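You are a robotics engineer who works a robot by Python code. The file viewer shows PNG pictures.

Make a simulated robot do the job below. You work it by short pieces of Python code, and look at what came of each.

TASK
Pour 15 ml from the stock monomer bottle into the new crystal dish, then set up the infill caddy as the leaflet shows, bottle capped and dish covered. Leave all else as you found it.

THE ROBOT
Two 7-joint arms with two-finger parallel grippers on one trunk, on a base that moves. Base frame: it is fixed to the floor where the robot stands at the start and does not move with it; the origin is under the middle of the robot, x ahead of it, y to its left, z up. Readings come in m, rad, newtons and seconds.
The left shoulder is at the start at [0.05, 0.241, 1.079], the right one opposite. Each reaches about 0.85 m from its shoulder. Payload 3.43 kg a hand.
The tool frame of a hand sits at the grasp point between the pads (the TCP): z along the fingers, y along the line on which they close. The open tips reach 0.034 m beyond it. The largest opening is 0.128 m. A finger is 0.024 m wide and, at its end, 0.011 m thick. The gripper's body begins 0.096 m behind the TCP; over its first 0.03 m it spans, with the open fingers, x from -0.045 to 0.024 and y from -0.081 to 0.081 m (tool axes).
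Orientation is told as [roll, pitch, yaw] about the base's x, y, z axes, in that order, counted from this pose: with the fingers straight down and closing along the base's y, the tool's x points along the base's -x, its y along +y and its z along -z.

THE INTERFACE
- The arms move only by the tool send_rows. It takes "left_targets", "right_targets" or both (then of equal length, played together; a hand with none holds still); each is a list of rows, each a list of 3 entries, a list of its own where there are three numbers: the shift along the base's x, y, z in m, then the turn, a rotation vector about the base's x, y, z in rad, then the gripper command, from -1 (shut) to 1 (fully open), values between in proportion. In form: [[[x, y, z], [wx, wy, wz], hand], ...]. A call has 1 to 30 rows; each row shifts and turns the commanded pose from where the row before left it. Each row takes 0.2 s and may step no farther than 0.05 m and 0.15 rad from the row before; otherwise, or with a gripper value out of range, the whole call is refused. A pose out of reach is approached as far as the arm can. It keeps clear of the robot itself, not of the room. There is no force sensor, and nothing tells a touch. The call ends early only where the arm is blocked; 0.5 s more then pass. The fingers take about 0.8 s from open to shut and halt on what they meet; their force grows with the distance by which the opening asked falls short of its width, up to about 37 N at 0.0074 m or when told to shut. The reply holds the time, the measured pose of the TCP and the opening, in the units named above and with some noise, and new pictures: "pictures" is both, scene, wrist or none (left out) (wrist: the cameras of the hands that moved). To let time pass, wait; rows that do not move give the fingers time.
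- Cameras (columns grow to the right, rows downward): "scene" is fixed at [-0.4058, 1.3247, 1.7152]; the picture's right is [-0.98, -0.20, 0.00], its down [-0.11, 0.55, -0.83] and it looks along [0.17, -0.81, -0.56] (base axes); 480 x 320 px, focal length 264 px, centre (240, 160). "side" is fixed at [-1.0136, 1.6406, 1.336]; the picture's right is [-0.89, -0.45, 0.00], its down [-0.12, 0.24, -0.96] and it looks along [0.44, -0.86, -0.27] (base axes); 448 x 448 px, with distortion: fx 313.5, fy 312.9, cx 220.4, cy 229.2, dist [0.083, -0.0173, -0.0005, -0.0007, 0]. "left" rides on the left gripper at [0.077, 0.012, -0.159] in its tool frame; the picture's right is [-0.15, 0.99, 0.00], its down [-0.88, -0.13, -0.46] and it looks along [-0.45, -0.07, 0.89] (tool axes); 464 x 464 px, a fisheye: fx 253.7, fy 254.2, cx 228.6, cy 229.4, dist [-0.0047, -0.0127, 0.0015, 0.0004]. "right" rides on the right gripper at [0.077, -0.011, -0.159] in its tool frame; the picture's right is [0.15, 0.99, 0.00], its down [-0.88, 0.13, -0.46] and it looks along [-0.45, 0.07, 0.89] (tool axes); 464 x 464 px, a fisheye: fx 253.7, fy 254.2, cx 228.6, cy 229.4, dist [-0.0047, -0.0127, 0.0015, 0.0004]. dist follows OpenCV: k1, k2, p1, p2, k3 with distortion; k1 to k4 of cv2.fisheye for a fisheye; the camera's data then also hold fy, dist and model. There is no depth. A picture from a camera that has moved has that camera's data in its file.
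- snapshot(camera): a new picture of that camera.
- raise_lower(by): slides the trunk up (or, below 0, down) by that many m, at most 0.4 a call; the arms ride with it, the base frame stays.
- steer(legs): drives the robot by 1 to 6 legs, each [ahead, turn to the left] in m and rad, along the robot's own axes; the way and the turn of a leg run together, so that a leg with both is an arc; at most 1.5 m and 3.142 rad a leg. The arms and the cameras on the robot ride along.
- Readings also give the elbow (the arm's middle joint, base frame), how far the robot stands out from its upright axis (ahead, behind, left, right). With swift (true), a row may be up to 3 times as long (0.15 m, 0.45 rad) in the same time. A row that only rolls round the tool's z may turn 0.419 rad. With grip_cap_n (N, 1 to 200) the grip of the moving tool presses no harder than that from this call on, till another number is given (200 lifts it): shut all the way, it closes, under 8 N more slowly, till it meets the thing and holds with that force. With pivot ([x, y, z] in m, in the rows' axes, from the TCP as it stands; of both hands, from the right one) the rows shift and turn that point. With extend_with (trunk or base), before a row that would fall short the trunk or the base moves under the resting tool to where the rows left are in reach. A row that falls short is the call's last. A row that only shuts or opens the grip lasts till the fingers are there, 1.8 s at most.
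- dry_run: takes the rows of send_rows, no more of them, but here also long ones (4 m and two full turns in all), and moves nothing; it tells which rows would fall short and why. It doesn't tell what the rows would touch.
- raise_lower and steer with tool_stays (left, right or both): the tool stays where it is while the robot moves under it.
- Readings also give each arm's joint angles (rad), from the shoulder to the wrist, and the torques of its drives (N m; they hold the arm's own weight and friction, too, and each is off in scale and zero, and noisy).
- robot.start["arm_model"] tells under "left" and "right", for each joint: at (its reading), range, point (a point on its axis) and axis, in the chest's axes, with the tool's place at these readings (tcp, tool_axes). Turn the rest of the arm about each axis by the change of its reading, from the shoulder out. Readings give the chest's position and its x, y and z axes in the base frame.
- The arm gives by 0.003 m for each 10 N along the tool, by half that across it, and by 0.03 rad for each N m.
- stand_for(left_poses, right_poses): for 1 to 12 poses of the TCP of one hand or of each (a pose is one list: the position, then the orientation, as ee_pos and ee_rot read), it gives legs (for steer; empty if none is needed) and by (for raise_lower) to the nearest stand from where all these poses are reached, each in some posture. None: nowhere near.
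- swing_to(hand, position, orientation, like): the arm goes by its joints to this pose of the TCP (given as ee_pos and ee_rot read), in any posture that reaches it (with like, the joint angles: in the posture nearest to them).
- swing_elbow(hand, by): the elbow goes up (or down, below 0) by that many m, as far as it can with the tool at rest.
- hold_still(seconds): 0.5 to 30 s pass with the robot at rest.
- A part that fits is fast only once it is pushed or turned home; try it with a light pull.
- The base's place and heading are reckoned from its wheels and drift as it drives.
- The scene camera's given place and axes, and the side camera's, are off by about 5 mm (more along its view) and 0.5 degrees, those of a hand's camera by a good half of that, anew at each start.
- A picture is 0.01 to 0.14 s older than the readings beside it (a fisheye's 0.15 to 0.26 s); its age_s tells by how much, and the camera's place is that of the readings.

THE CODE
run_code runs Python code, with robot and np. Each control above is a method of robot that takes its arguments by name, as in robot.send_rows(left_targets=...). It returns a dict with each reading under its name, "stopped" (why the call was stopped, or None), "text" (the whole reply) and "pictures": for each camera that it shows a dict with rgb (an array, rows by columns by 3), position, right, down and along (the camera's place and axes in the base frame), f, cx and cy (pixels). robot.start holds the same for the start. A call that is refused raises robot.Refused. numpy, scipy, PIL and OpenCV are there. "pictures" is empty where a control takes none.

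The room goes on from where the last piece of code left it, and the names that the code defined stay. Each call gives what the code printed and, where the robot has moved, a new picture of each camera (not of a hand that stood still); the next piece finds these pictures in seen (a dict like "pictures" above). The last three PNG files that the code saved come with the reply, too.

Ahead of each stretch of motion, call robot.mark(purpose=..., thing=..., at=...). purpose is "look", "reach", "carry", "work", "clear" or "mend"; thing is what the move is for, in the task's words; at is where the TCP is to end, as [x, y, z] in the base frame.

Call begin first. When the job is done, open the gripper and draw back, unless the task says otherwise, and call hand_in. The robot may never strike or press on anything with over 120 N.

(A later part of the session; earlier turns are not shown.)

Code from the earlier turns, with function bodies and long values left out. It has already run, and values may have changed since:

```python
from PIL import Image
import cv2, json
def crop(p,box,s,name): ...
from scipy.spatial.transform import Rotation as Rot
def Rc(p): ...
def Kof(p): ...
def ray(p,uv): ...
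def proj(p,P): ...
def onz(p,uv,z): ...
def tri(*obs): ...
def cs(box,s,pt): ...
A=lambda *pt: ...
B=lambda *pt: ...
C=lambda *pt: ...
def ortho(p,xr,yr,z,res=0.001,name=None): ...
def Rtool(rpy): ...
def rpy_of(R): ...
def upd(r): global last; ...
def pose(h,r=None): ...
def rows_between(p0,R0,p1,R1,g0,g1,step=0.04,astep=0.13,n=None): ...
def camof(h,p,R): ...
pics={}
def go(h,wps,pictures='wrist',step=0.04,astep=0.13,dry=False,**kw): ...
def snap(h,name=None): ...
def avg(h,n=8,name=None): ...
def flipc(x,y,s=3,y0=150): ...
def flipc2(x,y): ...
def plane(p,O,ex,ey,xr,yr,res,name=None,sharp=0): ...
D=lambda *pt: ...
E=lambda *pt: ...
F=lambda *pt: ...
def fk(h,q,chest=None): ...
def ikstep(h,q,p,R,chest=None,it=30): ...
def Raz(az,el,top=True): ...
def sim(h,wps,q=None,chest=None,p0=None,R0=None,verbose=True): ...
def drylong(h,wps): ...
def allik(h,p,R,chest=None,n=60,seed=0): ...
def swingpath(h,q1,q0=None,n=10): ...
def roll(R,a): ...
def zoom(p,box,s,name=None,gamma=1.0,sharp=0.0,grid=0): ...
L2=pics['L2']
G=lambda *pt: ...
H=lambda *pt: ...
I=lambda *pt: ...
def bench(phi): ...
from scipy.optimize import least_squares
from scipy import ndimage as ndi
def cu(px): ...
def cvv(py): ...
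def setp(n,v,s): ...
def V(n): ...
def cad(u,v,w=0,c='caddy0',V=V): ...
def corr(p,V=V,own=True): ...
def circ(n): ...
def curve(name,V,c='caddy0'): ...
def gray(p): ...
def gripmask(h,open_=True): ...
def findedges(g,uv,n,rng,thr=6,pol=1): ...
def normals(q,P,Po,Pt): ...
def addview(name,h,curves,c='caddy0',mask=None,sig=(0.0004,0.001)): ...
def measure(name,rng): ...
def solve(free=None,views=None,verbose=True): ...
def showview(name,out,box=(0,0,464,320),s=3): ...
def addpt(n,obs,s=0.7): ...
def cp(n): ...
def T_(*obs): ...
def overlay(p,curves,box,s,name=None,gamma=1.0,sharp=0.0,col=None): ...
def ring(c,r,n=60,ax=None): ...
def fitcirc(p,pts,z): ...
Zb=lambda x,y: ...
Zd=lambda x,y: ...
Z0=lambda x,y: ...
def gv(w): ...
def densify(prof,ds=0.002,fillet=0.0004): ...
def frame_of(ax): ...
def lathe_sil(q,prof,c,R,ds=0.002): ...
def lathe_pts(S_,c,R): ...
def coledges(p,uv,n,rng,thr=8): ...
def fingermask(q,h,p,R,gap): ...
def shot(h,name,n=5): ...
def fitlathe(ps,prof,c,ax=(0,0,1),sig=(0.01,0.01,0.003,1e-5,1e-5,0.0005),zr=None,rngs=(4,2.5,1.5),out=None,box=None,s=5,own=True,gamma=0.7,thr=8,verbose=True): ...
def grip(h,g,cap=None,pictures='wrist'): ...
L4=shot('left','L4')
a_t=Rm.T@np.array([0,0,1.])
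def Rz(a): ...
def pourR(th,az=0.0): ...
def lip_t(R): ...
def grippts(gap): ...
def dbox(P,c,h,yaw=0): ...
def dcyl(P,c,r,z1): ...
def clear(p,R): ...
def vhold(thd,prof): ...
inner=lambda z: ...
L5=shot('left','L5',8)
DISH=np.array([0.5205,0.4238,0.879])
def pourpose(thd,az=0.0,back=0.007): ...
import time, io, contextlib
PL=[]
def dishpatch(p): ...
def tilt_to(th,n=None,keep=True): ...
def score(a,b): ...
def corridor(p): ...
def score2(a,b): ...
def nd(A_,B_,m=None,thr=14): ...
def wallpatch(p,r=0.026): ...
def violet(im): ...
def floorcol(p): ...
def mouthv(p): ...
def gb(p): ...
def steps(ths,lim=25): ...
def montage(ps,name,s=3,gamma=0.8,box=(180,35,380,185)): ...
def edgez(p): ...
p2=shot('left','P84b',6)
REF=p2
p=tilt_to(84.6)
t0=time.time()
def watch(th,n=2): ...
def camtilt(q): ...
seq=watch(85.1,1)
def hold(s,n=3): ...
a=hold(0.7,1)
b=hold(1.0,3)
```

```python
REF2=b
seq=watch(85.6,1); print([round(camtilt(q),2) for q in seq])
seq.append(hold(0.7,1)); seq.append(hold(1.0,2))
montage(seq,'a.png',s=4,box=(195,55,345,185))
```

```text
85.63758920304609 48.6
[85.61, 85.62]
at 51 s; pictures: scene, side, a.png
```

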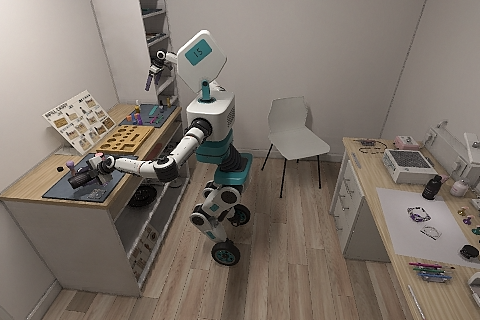

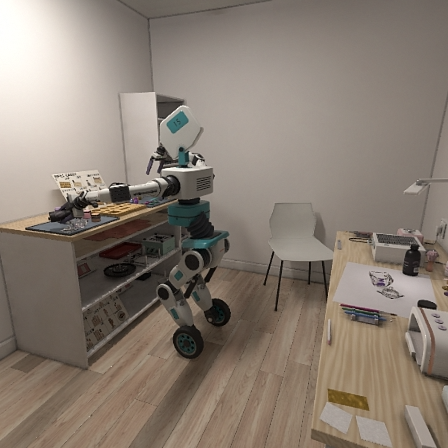

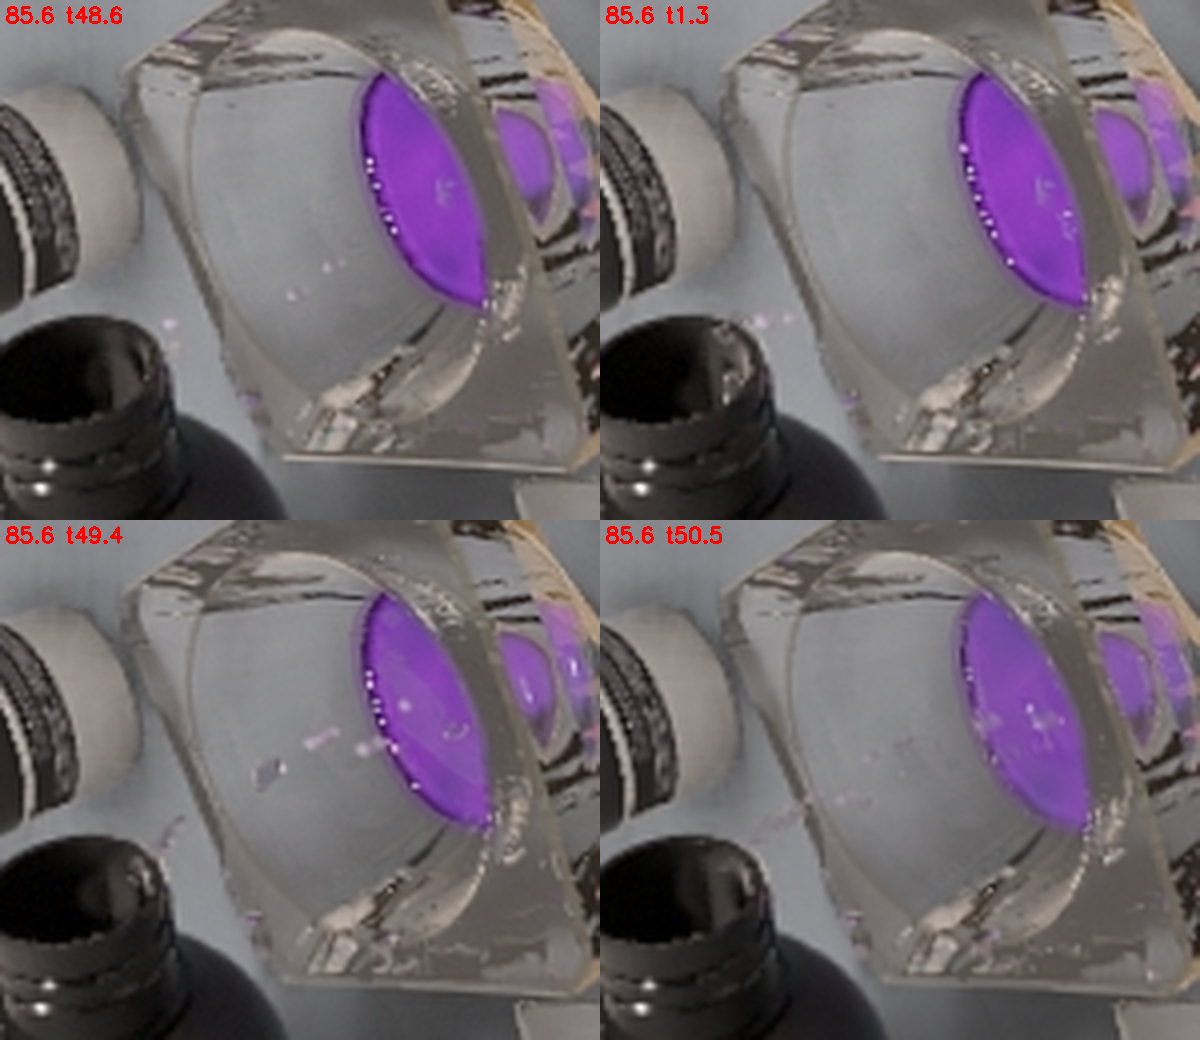

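```python
a=hold(1.5,1); b=hold(1.5,3)
montage([a,b],'a.png',s=4.6,box=(195,55,345,185))
zoom(b,(235,45,365,175),8,'b.png',gamma=0.9,sharp=0.4)
```

```text
at 58 s; pictures: scene, side, a.png, b.png
```

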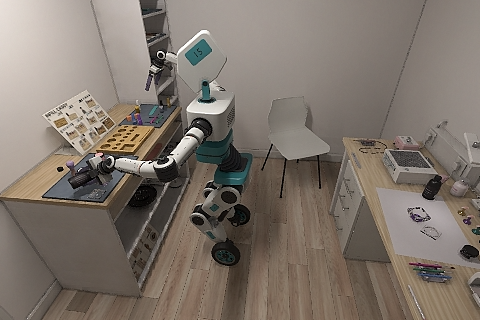

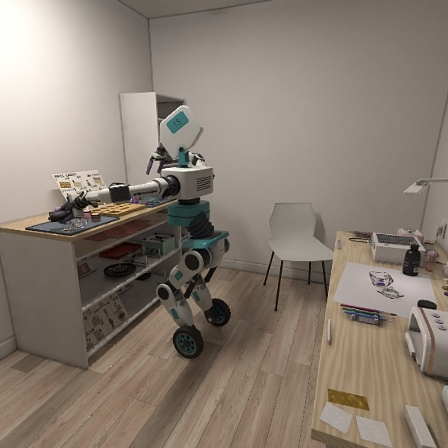

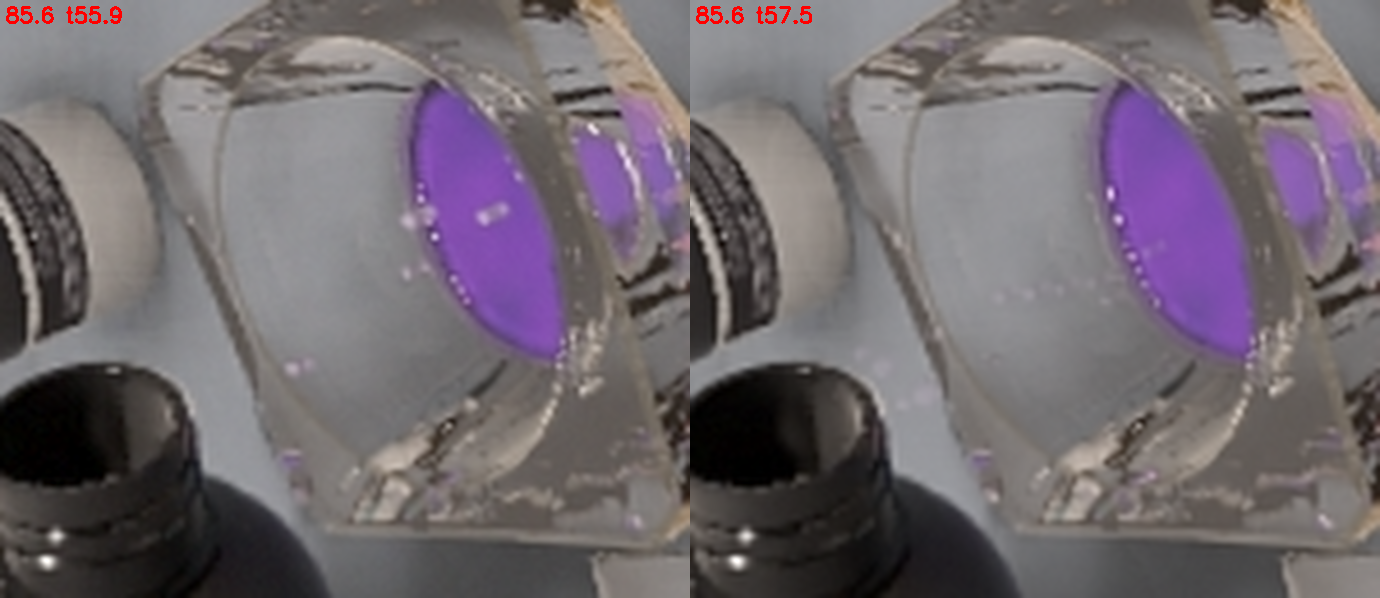

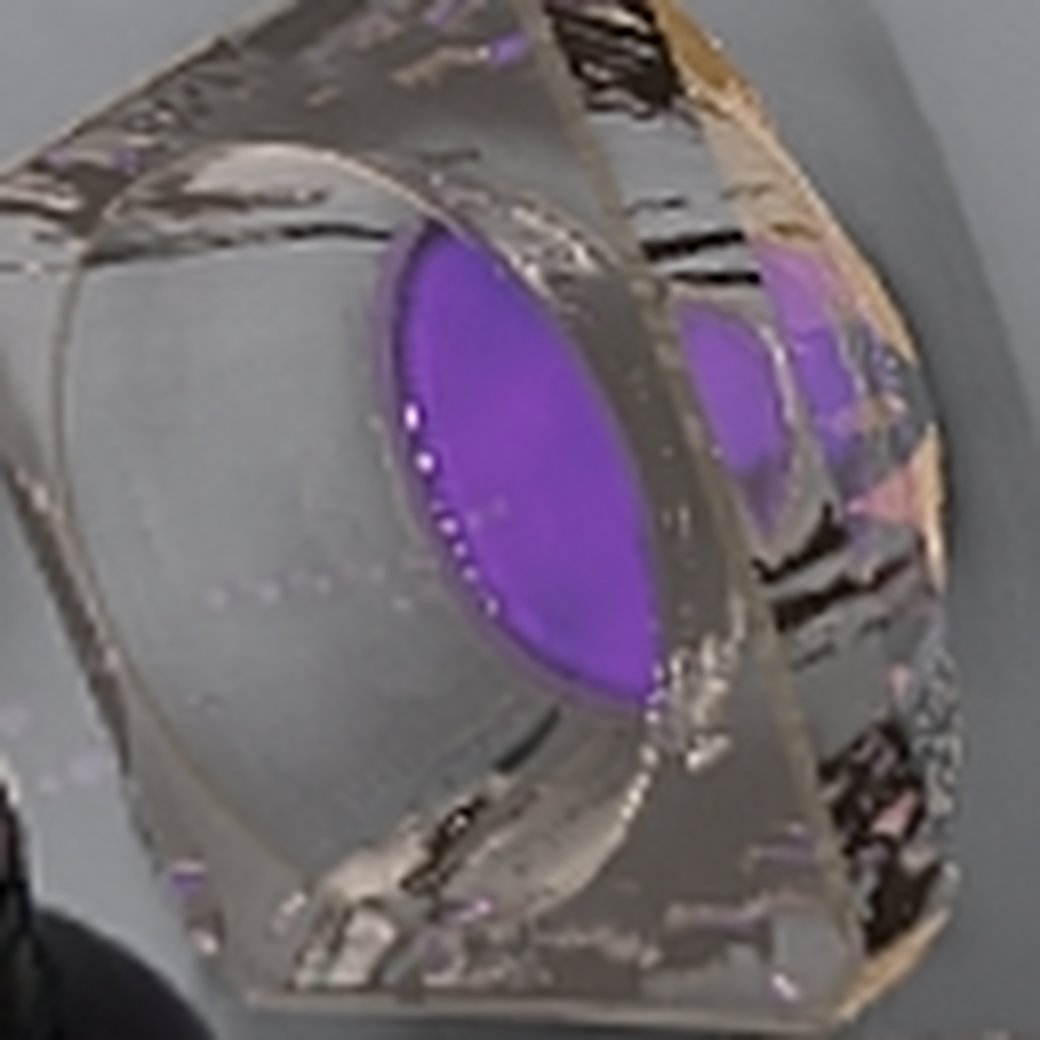

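```python
def wallmap(p,rfun=lambda z:0.0245+0*z,phr=(-1.3,1.3),zr=(0.882,0.838),res=0.0001,sh=(0,0)):
    q=corr(p,own=False); ph=np.arange(phr[1],phr[0],-res/0.025); zs=np.arange(zr[0],zr[1],-res); r=rfun(zs)[:,None]
    X=np.stack([DISH[0]+r*np.cos(ph)[None],DISH[1]+r*np.sin(ph)[None],zs[:,None]+0*ph[None]],-1); uv=(proj(q,X)+sh).astype(np.float32)
    return cv2.remap(p.get('f32',p['rgb'].astype(np.float32)),uv[...,0],uv[...,1],cv2.INTER_CUBIC)
A_=wallmap(REF); B_=wallmap(b)
g=np.median(A_[100:220,200:450]/B_[100:220,200:450],(0,1)); B_=B_*g
df=np.clip(128+6*(B_-A_),0,255)
st=lambda X:np.clip((X-np.median(X[100:220,200:450],(0,1)))*4+128,0,255)
Image.fromarray(np.vstack([np.hstack([st(A_),st(B_)]),np.hstack([np.clip(B_,0,255),df])]).astype(np.uint8)).save('a.png')
```

```text
at 58 s; pictures: a.png
```

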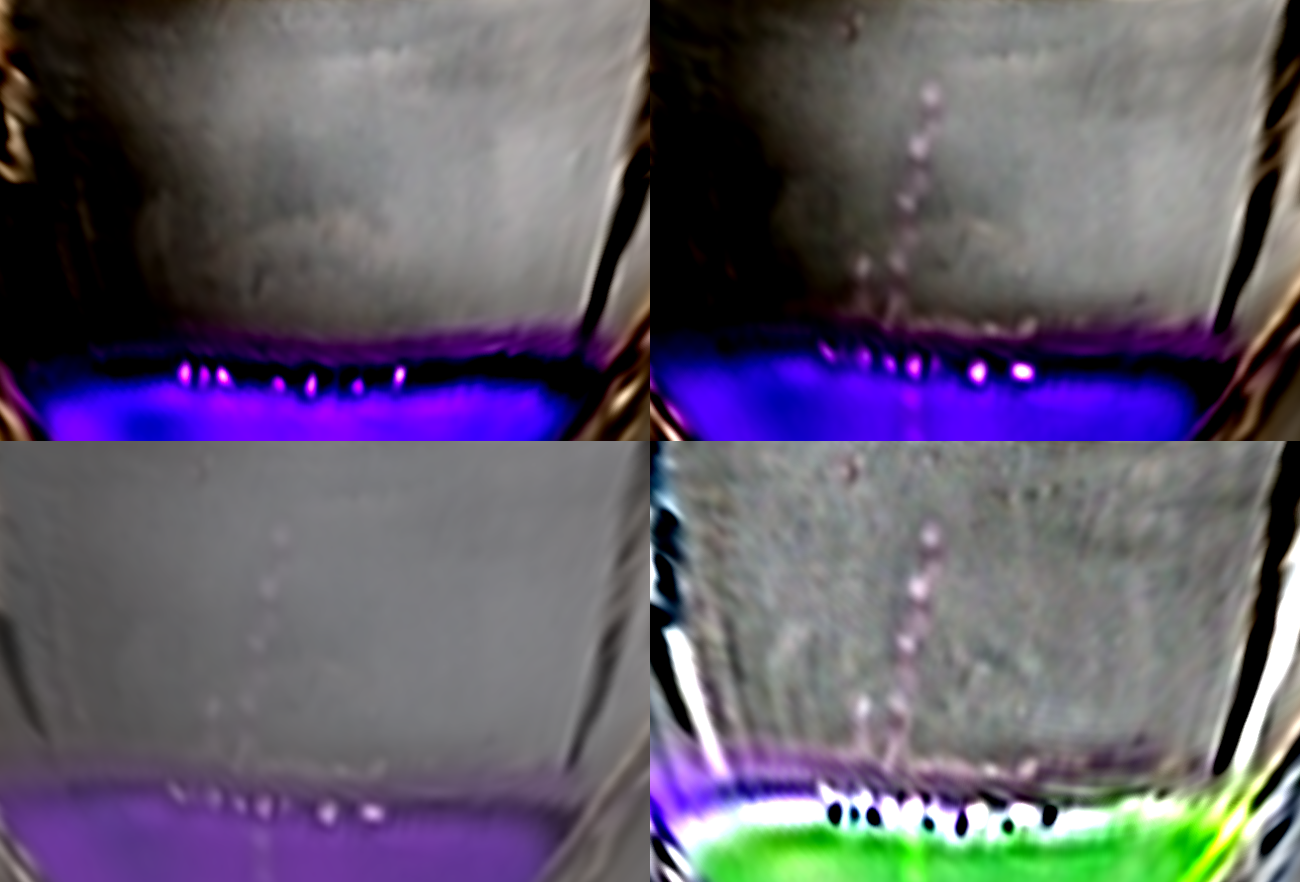

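```python
def levelview(p,name,ref=None):
    ref=ref or REF
    A_=wallmap(ref); B_=wallmap(p); B_=B_*np.median(A_[60:180,200:450]/B_[60:180,200:450],(0,1))
    st=lambda X:np.clip((X-np.median(X[100:220,200:450],(0,1)))*4+128,0,255)
    Image.fromarray(np.hstack([st(B_),np.clip(128+6*(B_-A_),0,255)]).astype(np.uint8)).save(name)
a=hold(6,8); V1=a; print(a['t'],a['th'])
levelview(a,'a.png')
zoom(a,(195,45,365,185),7,'b.png',gamma=0.9,sharp=0.4)
```

```text
65.2 85.58800157640249
at 65 s; pictures: scene, side, a.png, b.png
```

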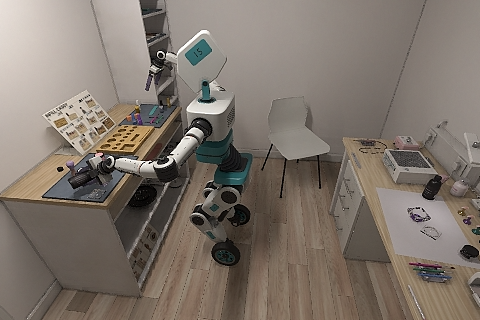

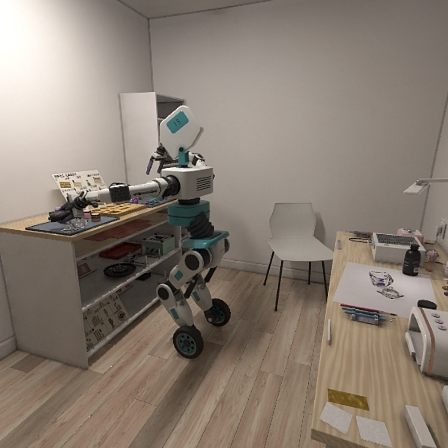

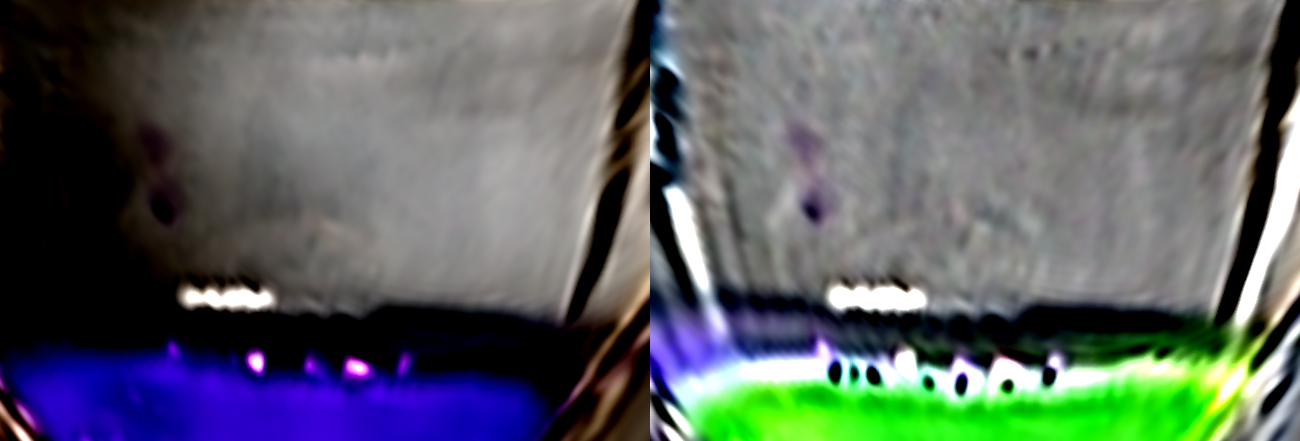

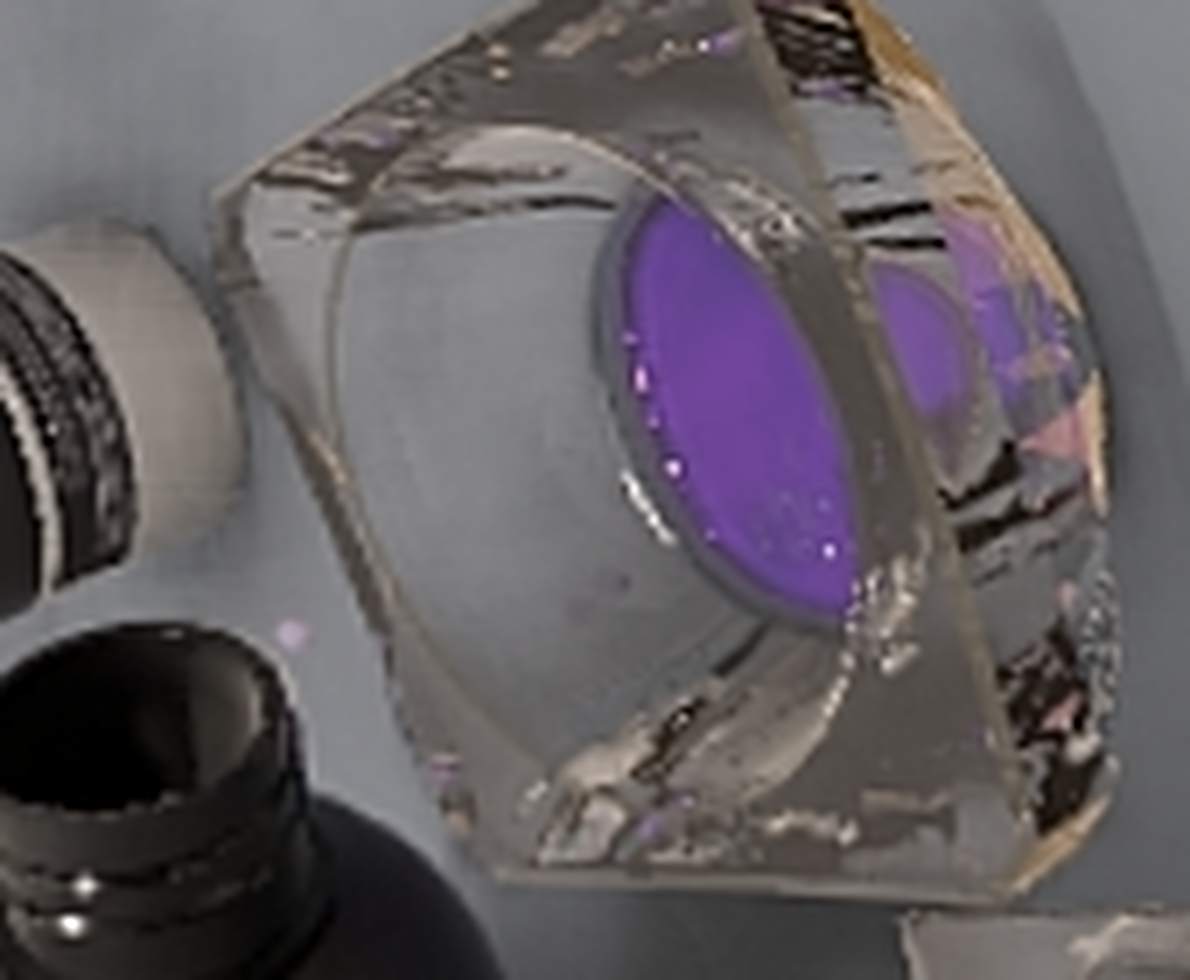

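```python
def fitcurve(ps,fun,x0,sig,selfun,finder,rngs=(4,2,1.5),picshift=0.0):
    x=np.array(x0,float); sig=np.array(sig,float); qs=[corr(p) for p in ps]; t=np.linspace(0,2*np.pi,120,endpoint=False)
    for rng in rngs:
        ob=[]
        for p,q in zip(ps,qs):
            uv,n,_=normals(q,fun(x,t,0),fun(x,t,0.0005),fun(x,t+0.01,0)); ok=selfun(p,q,fun(x,t,0),uv)
            e,good=finder(p,uv,n,rng); ok=ok&good; ob.append((t[ok],e[ok],n[ok]))
        f=lambda x:np.concatenate([((proj(q,fun(x,tt,0))-e)*n).sum(1)/0.5 for q,(tt,e,n) in zip(qs,ob)])
        s=least_squares(lambda y:np.r_[f(x0+y*sig),y],(x-x0)/sig,loss='soft_l1'); x=x0+s.x*sig
    sd=np.sqrt(np.diag(np.linalg.inv(s.jac.T@s.jac)))*sig
    print(x.round(4),'sd',sd.round(4),[(len(tt),round(float(np.median(((proj(q,fun(x,tt,0))-e)*n).sum(1))),2)) for q,(tt,e,n) in zip(qs,ob)])
    return x
def sq(x,t,e):
    n=x[4]; r=x[3]/(abs(np.cos(t))**n+abs(np.sin(t))**n)**(1/n)+e
    return np.stack([x[0]+r*np.cos(t+0.02),x[1]+r*np.sin(t+0.02),x[2]+0*t],-1)
def through_rim(p,q,X,uv,zr=0.879,rr=0.0275):
    c=q['position']; s=(zr-c[2])/(X[:,2]-c[2]); Y=c+(X-c)*s[:,None]; return np.hypot(Y[:,0]-DISH[0],Y[:,1]-DISH[1])<rr
def vfind(p,uv,n,rng): return findedges(violet(p['f32']),uv,n,rng,thr=8,pol=-1)
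xs=fitcurve([L2,L5,pics['P78'],REF,REF2],sq,np.array([0.5205,0.4238,0.846,0.022,2.4]),[0.003,0.003,0.005,0.002,0.3],through_rim,vfind)
def ridgefind(p,uv,n,rng):
    im=p['f32']; g=im[...,0]-im[...,2]; s=np.arange(-rng,rng+0.01,0.2); pts=uv[:,None]+s[None,:,None]*n[:,None]
    pr=ndi.map_coordinates(cv2.GaussianBlur(g,(0,0),0.6),[pts[...,1],pts[...,0]],order=3); i=pr.argmax(1)
    return uv+s[i][:,None]*n,(i>0)&(i<len(s)-1)
rimf=lambda x,t,e:sq(np.r_[x,2],t,e)
xr=fitcurve([L2,L5,pics['P78'],REF,REF2],rimf,np.array([0.5205,0.4238,0.879,0.029]),[0.003,0.003,0.005,0.002],lambda p,q,X,uv:np.ones(len(X),bool),ridgefind,rngs=(2.5,1.6,1.2))
tt=np.linspace(0,2*np.pi,90)
ims=[overlay(p,[sq(xs,tt,0),rimf(xr,tt,0)],bx_,s_,sharp=0.3) for p,bx_,s_ in ((L2,(225,195,305,275),6),(L5,(285,150,385,250),4.8),(REF,(230,50,350,170),4))]
Image.fromarray(np.hstack(ims)).save('a.png')
```

```text
[0.5214 0.4243 0.8448 0.0221 2.3548] sd [0.0001 0.0001 0.0002 0.0001 0.0378] [(115, -0.08), (70, 0.45), (50, -0.79), (45, -0.19), (44, 0.33)]
[0.5223 0.4242 0.8787 0.03  ] sd [0.0002 0.     0.0002 0.0001] [(62, -0.19), (56, 0.01), (48, 0.01), (68, -0.33), (73, 0.27)]
at 65 s; pictures: a.png
```

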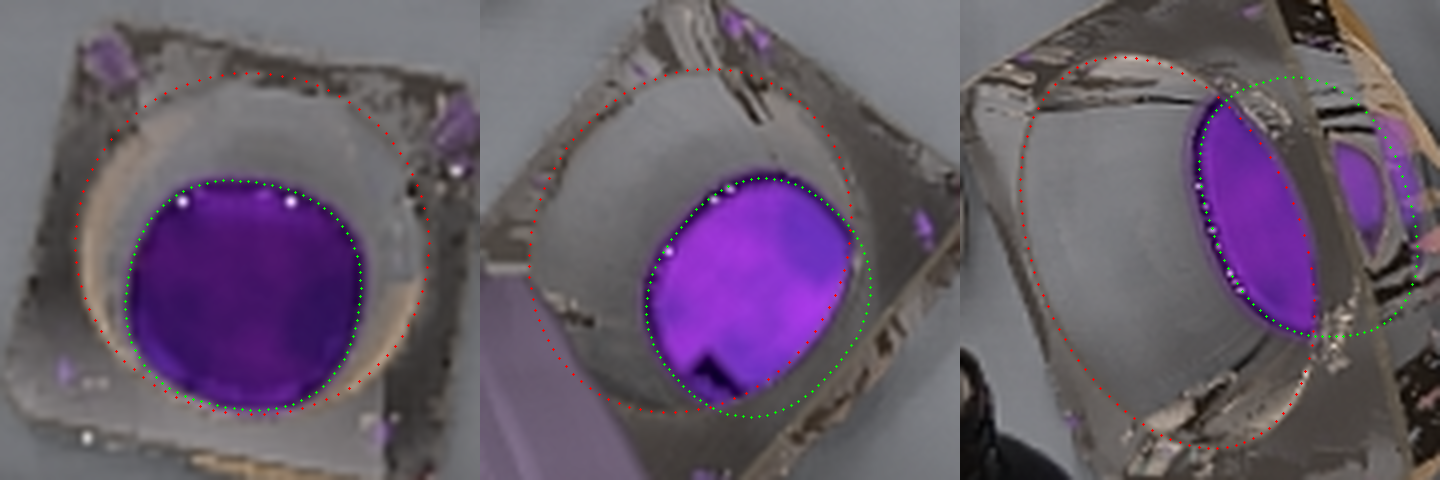

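```python
p=tilt_to(86.35); print(p['th'],camtilt(p),p['t'])
a=hold(4,1); print(a['th'])
levelview(a,'a.png')
zoom(a,(195,45,365,185),6,'b.png',gamma=0.9,sharp=0.2)
```

```text
86.36803986596269 86.22024649037719 65.9
86.20869302187131
at 70 s; pictures: scene, side, a.png, b.png
```

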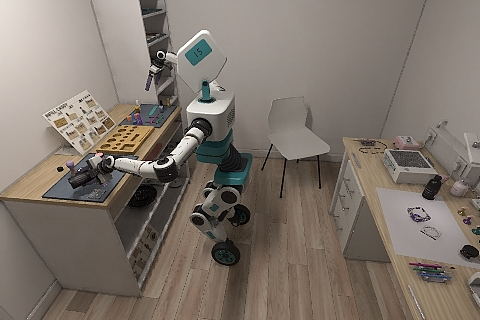

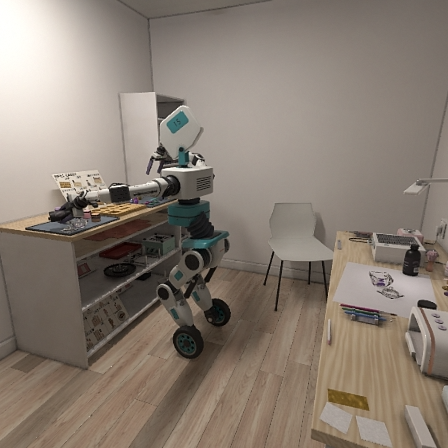

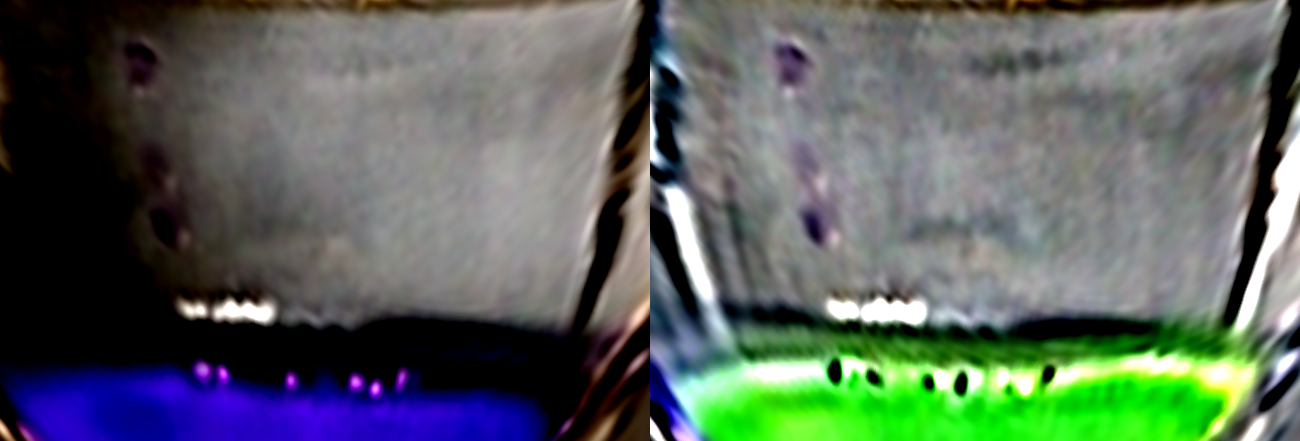

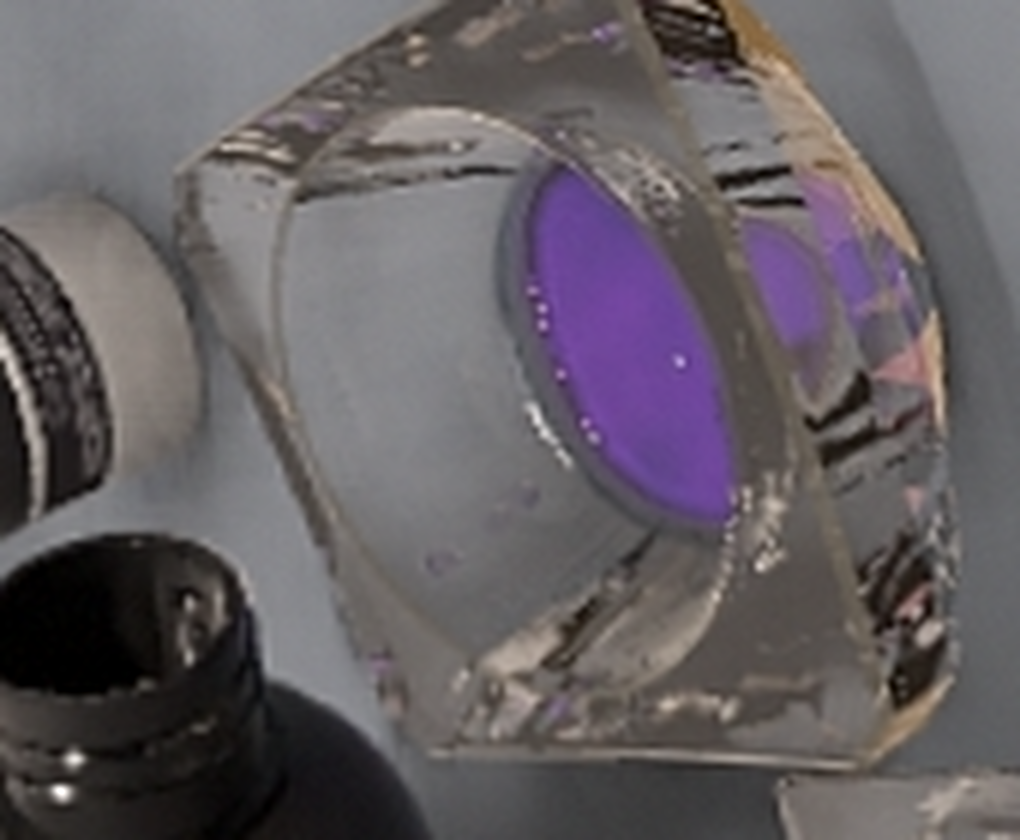

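```python
# leaflet plane from calibrated corners
Lb,Lr=V('pt_lbl'),V('pt_lbr'); Lt=T_(H(700,355),F(440,262))[0]
Ltr=T_(H(563,648),F(1163,353))[0]; print(Lb,Lr,Lt,Ltr)
Ln=np.cross(Lr-Lb,Ltr-Lr); Ln/=np.linalg.norm(Ln)
def refpoints(ref):
    q=corr(ref,own=False); g=ref['f32'].mean(2).astype(np.uint8)
    m=np.zeros((464,464),np.uint8)
    cv2.fillPoly(m,[np.array([(20,70),(75,8),(125,5),(125,30),(30,108)])],1)
    cv2.circle(m,(182,110),18,2,-1)
    cv2.fillPoly(m,[np.array([(385,10),(420,50),(445,150),(445,280),(425,280),(418,150),(370,20)])],3)
    cv2.fillPoly(m,[np.array([(135,60),(150,50),(165,100),(150,110)])],3)
    cv2.fillPoly(m,[np.array([(225,62),(240,60),(275,168),(345,172),(345,182),(262,178)])],4)
    pts=[];X=[]
    for k in (1,2,3,4):
        c=cv2.goodFeaturesToTrack(g,40,0.02,4,mask=(m==k).astype(np.uint8))
        if c is None: continue
        for uv in c[:,0]:
            dr_=ray(q,uv)
            X.append(q['position']+dr_*((Lb-q['position'])@Ln)/(dr_@Ln) if k==1 else onz(q,uv,{2:0.884,3:0.832,4:0.878}[k])); pts.append(uv)
    return g,np.array(pts,np.float32),np.array(X),q
RP=refpoints(REF)
def register(p):
    g0,uv0,X,q0=RP; g=p.get('f32',p['rgb']).mean(2); g=np.clip(g*np.median(g0[:150]/np.maximum(g[:150],1)),0,255).astype(np.uint8)
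    q=corr(p,own=False); init=proj(q,X).astype(np.float32)
    uv,st,er=cv2.calcOpticalFlowPyrLK(g0,g,uv0[:,None],init[:,None].copy(),winSize=(13,13),maxLevel=1,flags=cv2.OPTFLOW_USE_INITIAL_FLOW); uv=uv[:,0]; ok=st[:,0]>0
    def mk(x):
        r=dict(q); R=Rc(q)@Rot.from_rotvec(x[3:]).as_matrix(); r['position']=q['position']+x[:3]; r['right'],r['down'],r['along']=R.T; return r
    s=least_squares(lambda x:np.r_[(proj(mk(x),X[ok])-uv[ok]).ravel()/0.2,x[:3]/0.001,x[3:]/0.003],np.zeros(6),loss='cauchy',x_scale=1e-3)
    r=mk(s.x); r['res']=np.median(abs(proj(r,X[ok])-uv[ok])); r['dx']=s.x; return r
qR=corr(REF,own=False); a_cam=np.linalg.inv(Rc(corr(L4,own=False)))@(L4['R']@a_t)
def rtilt(r): return float(np.degrees(np.arccos((Rc(r)@a_cam)[2])))
for p in [REF,REF2]+PL[-8:]:
    r=register(p); print(p.get('t'),round(camtilt(p),2),round(rtilt(r),2),(r['dx']*1000).round(1),round(r['res'],2))
def lv2(ps,name):
    A_=wallmap(register(REF)); out=[]
    for p in ps:
        B_=wallmap(register(p)); B_=B_*np.median(A_[60:180,200:450]/B_[60:180,200:450],(0,1))
        out.append(np.clip((B_-np.median(B_[100:220,200:450],(0,1)))*2.2+150,0,255)[180:])
    if len(out)%2: out.append(out[0]*0)
    Image.fromarray(np.vstack([np.hstack(out[i:i+2]) for i in range(0,len(out),2)]).astype(np.uint8)).save(name)
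lv2([REF,b,V1,a],'a.png')
```

```text
[0.8261 0.2116 0.8342] [ 0.8684 -0.2071  0.8355] [0.9694 0.2278 1.0974] [ 1.014  -0.1915  1.0991]
None 84.11 84.1 [ 0.  0.  0.  0.  0. -0.] 0.01
48.1 84.87 84.71 [-0.7 -0.1  1.3  2.7  0.6 -1.8] 0.09
48.6 85.61 85.45 [-0.2  0.  -0.3  4.8 -4.7 -5.8] 0.14
49.4 85.58 85.56 [ 0.2 -0.8 -0.4  2.1 -2.2 -1.2] 0.13
50.5 85.59 85.57 [ 0.1 -0.8 -0.3  1.9 -2.  -1. ] 0.13
55.9 85.59 85.55 [ 0.2 -0.8 -0.4  2.1 -1.9 -1.1] 0.13
57.5 85.59 85.54 [ 0.2 -0.8 -0.4  2.3 -1.9 -1.3] 0.14
65.2 85.59 85.54 [ 0.3 -0.8 -0.4  2.4 -2.  -1.3] 0.14
65.9 86.22 86.17 [ 0.3  0.   1.5  1.7 -1.  -0.8] 0.18
69.9 86.21 86.22 [ 0.  -0.8  1.4  1.1 -2.1 -0.9] 0.18
at 70 s; pictures: a.png
```

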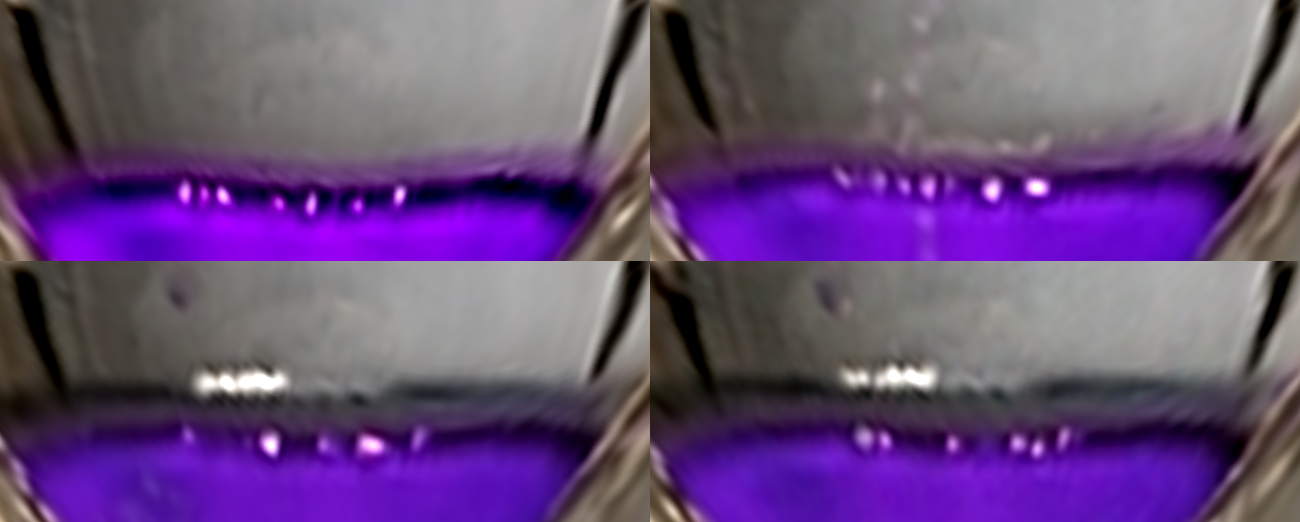

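```python
V2=avg('left',8); V2.update(hand='left',th=camtilt(V2),t=70)
p=tilt_to(86.85); print(p['th'],camtilt(p),p['t'])
a1=hold(1.5,1); a2=hold(2,1); print(rtilt(register(a1)),rtilt(register(a2)))
lv2([V2,p,a1,a2],'a.png')
montage([a1,a2],'b.png',s=4,box=(195,55,345,185))
```

```text
86.87793549103688 87.0364964543825 70.4
86.85979634765555 86.86080630245307
at 74 s; pictures: scene, side, a.png, b.png
```

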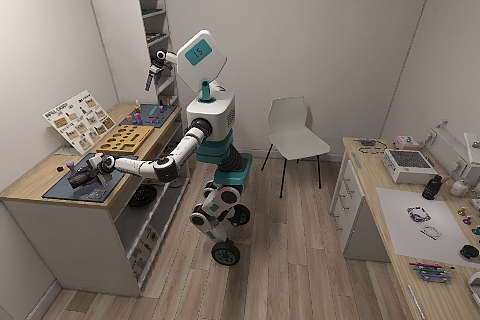

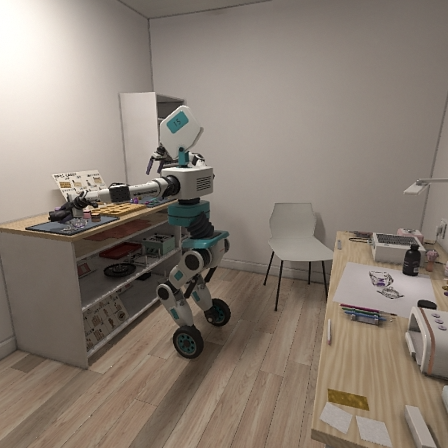

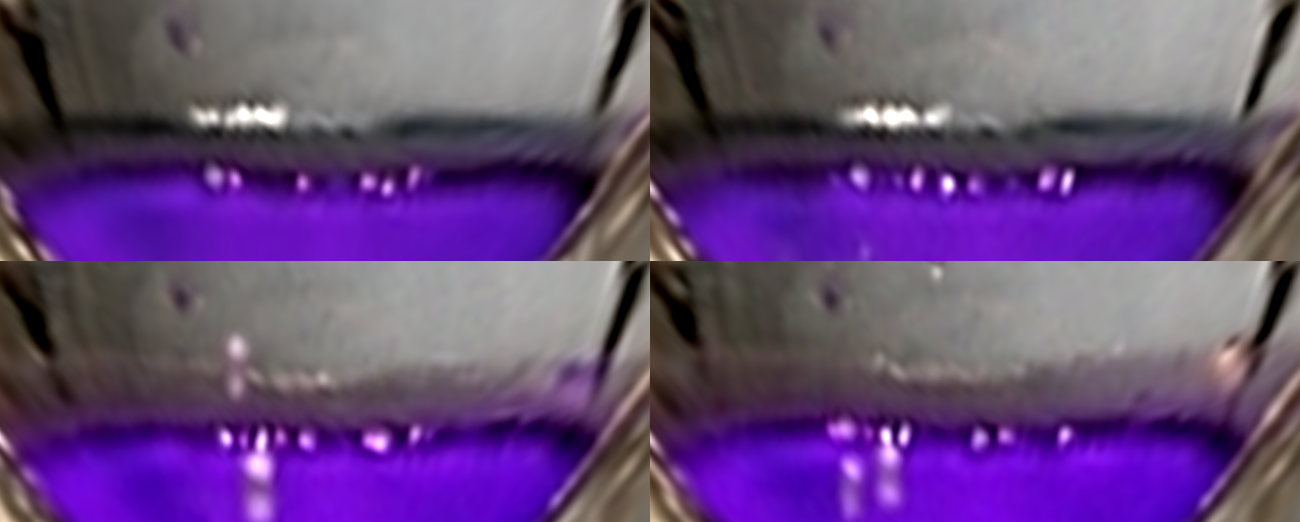

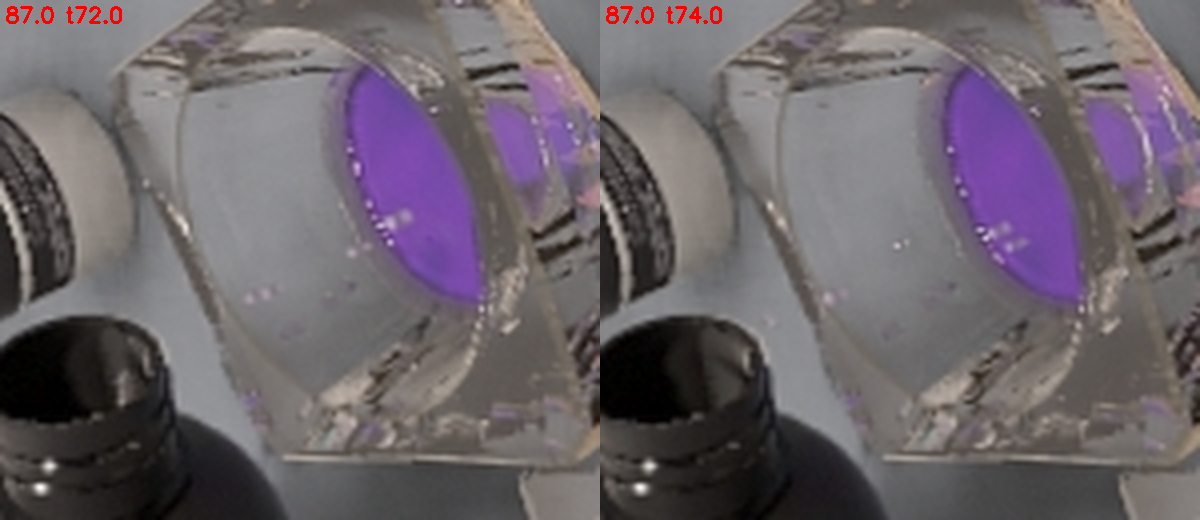

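```python
a3=hold(0.5,2); a4=hold(2,2); print(a3['t'],a4['t'])
lv2([REF,a2,a3,a4],'a.png')
montage([a3,a4],'b.png',s=4,box=(195,55,345,185))
```

```text
78.4 80.5
at 81 s; pictures: scene, side, a.png, b.png
```

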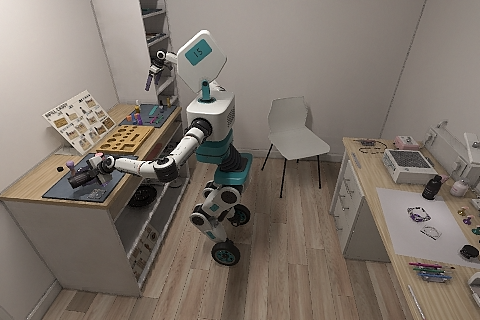

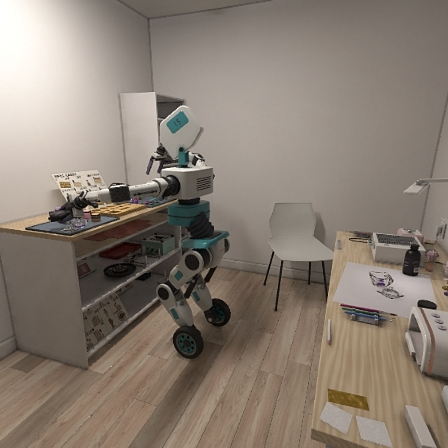

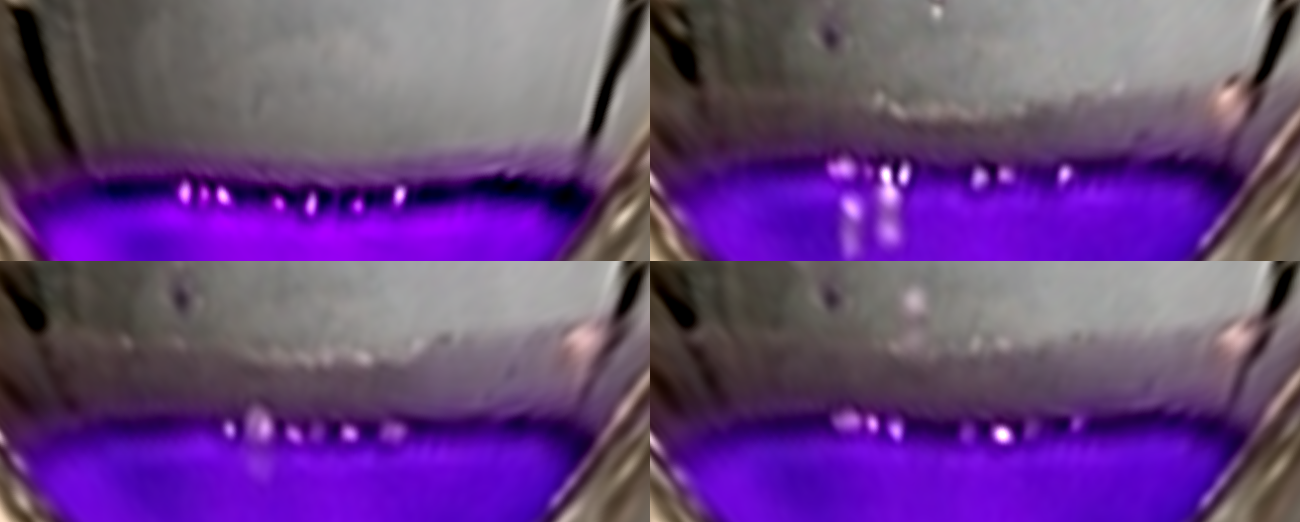

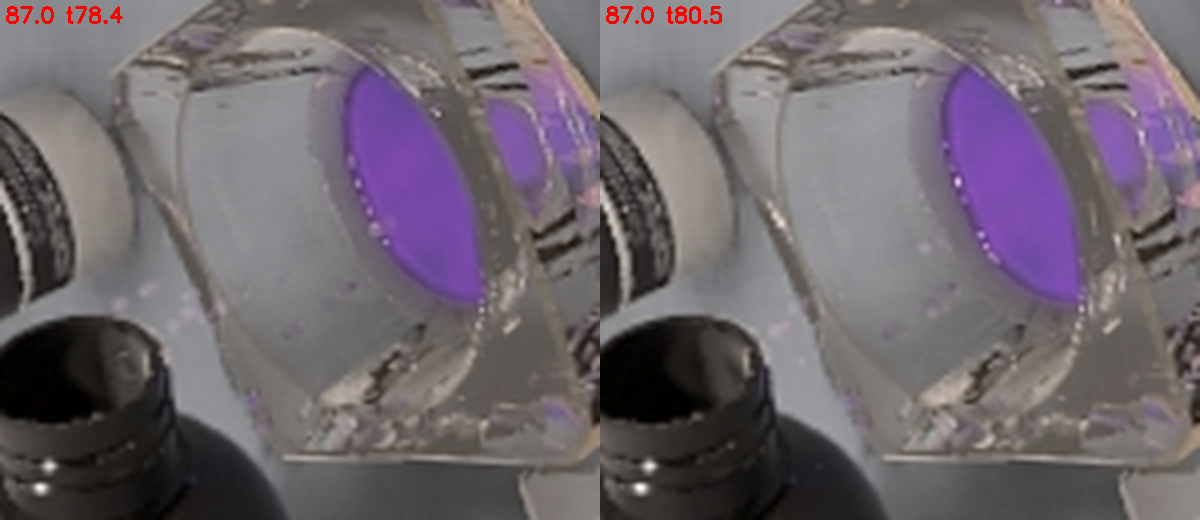

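```python
p=tilt_to(84.1,n=1); print(p['th'],p['t'])
a5=hold(1.0,2); a6=hold(3.0,8); print(a5['t'],a6['t'],rtilt(register(a6)))
lv2([REF,a4,a5,a6],'a.png')
zoom(a6,(195,45,365,185),7,'b.png',gamma=0.9,sharp=0.3)
```

```text
83.98454897111881 83.8
84.9 87.9 84.07182889829535
at 88 s; pictures: scene, left, side, a.png, b.png
```

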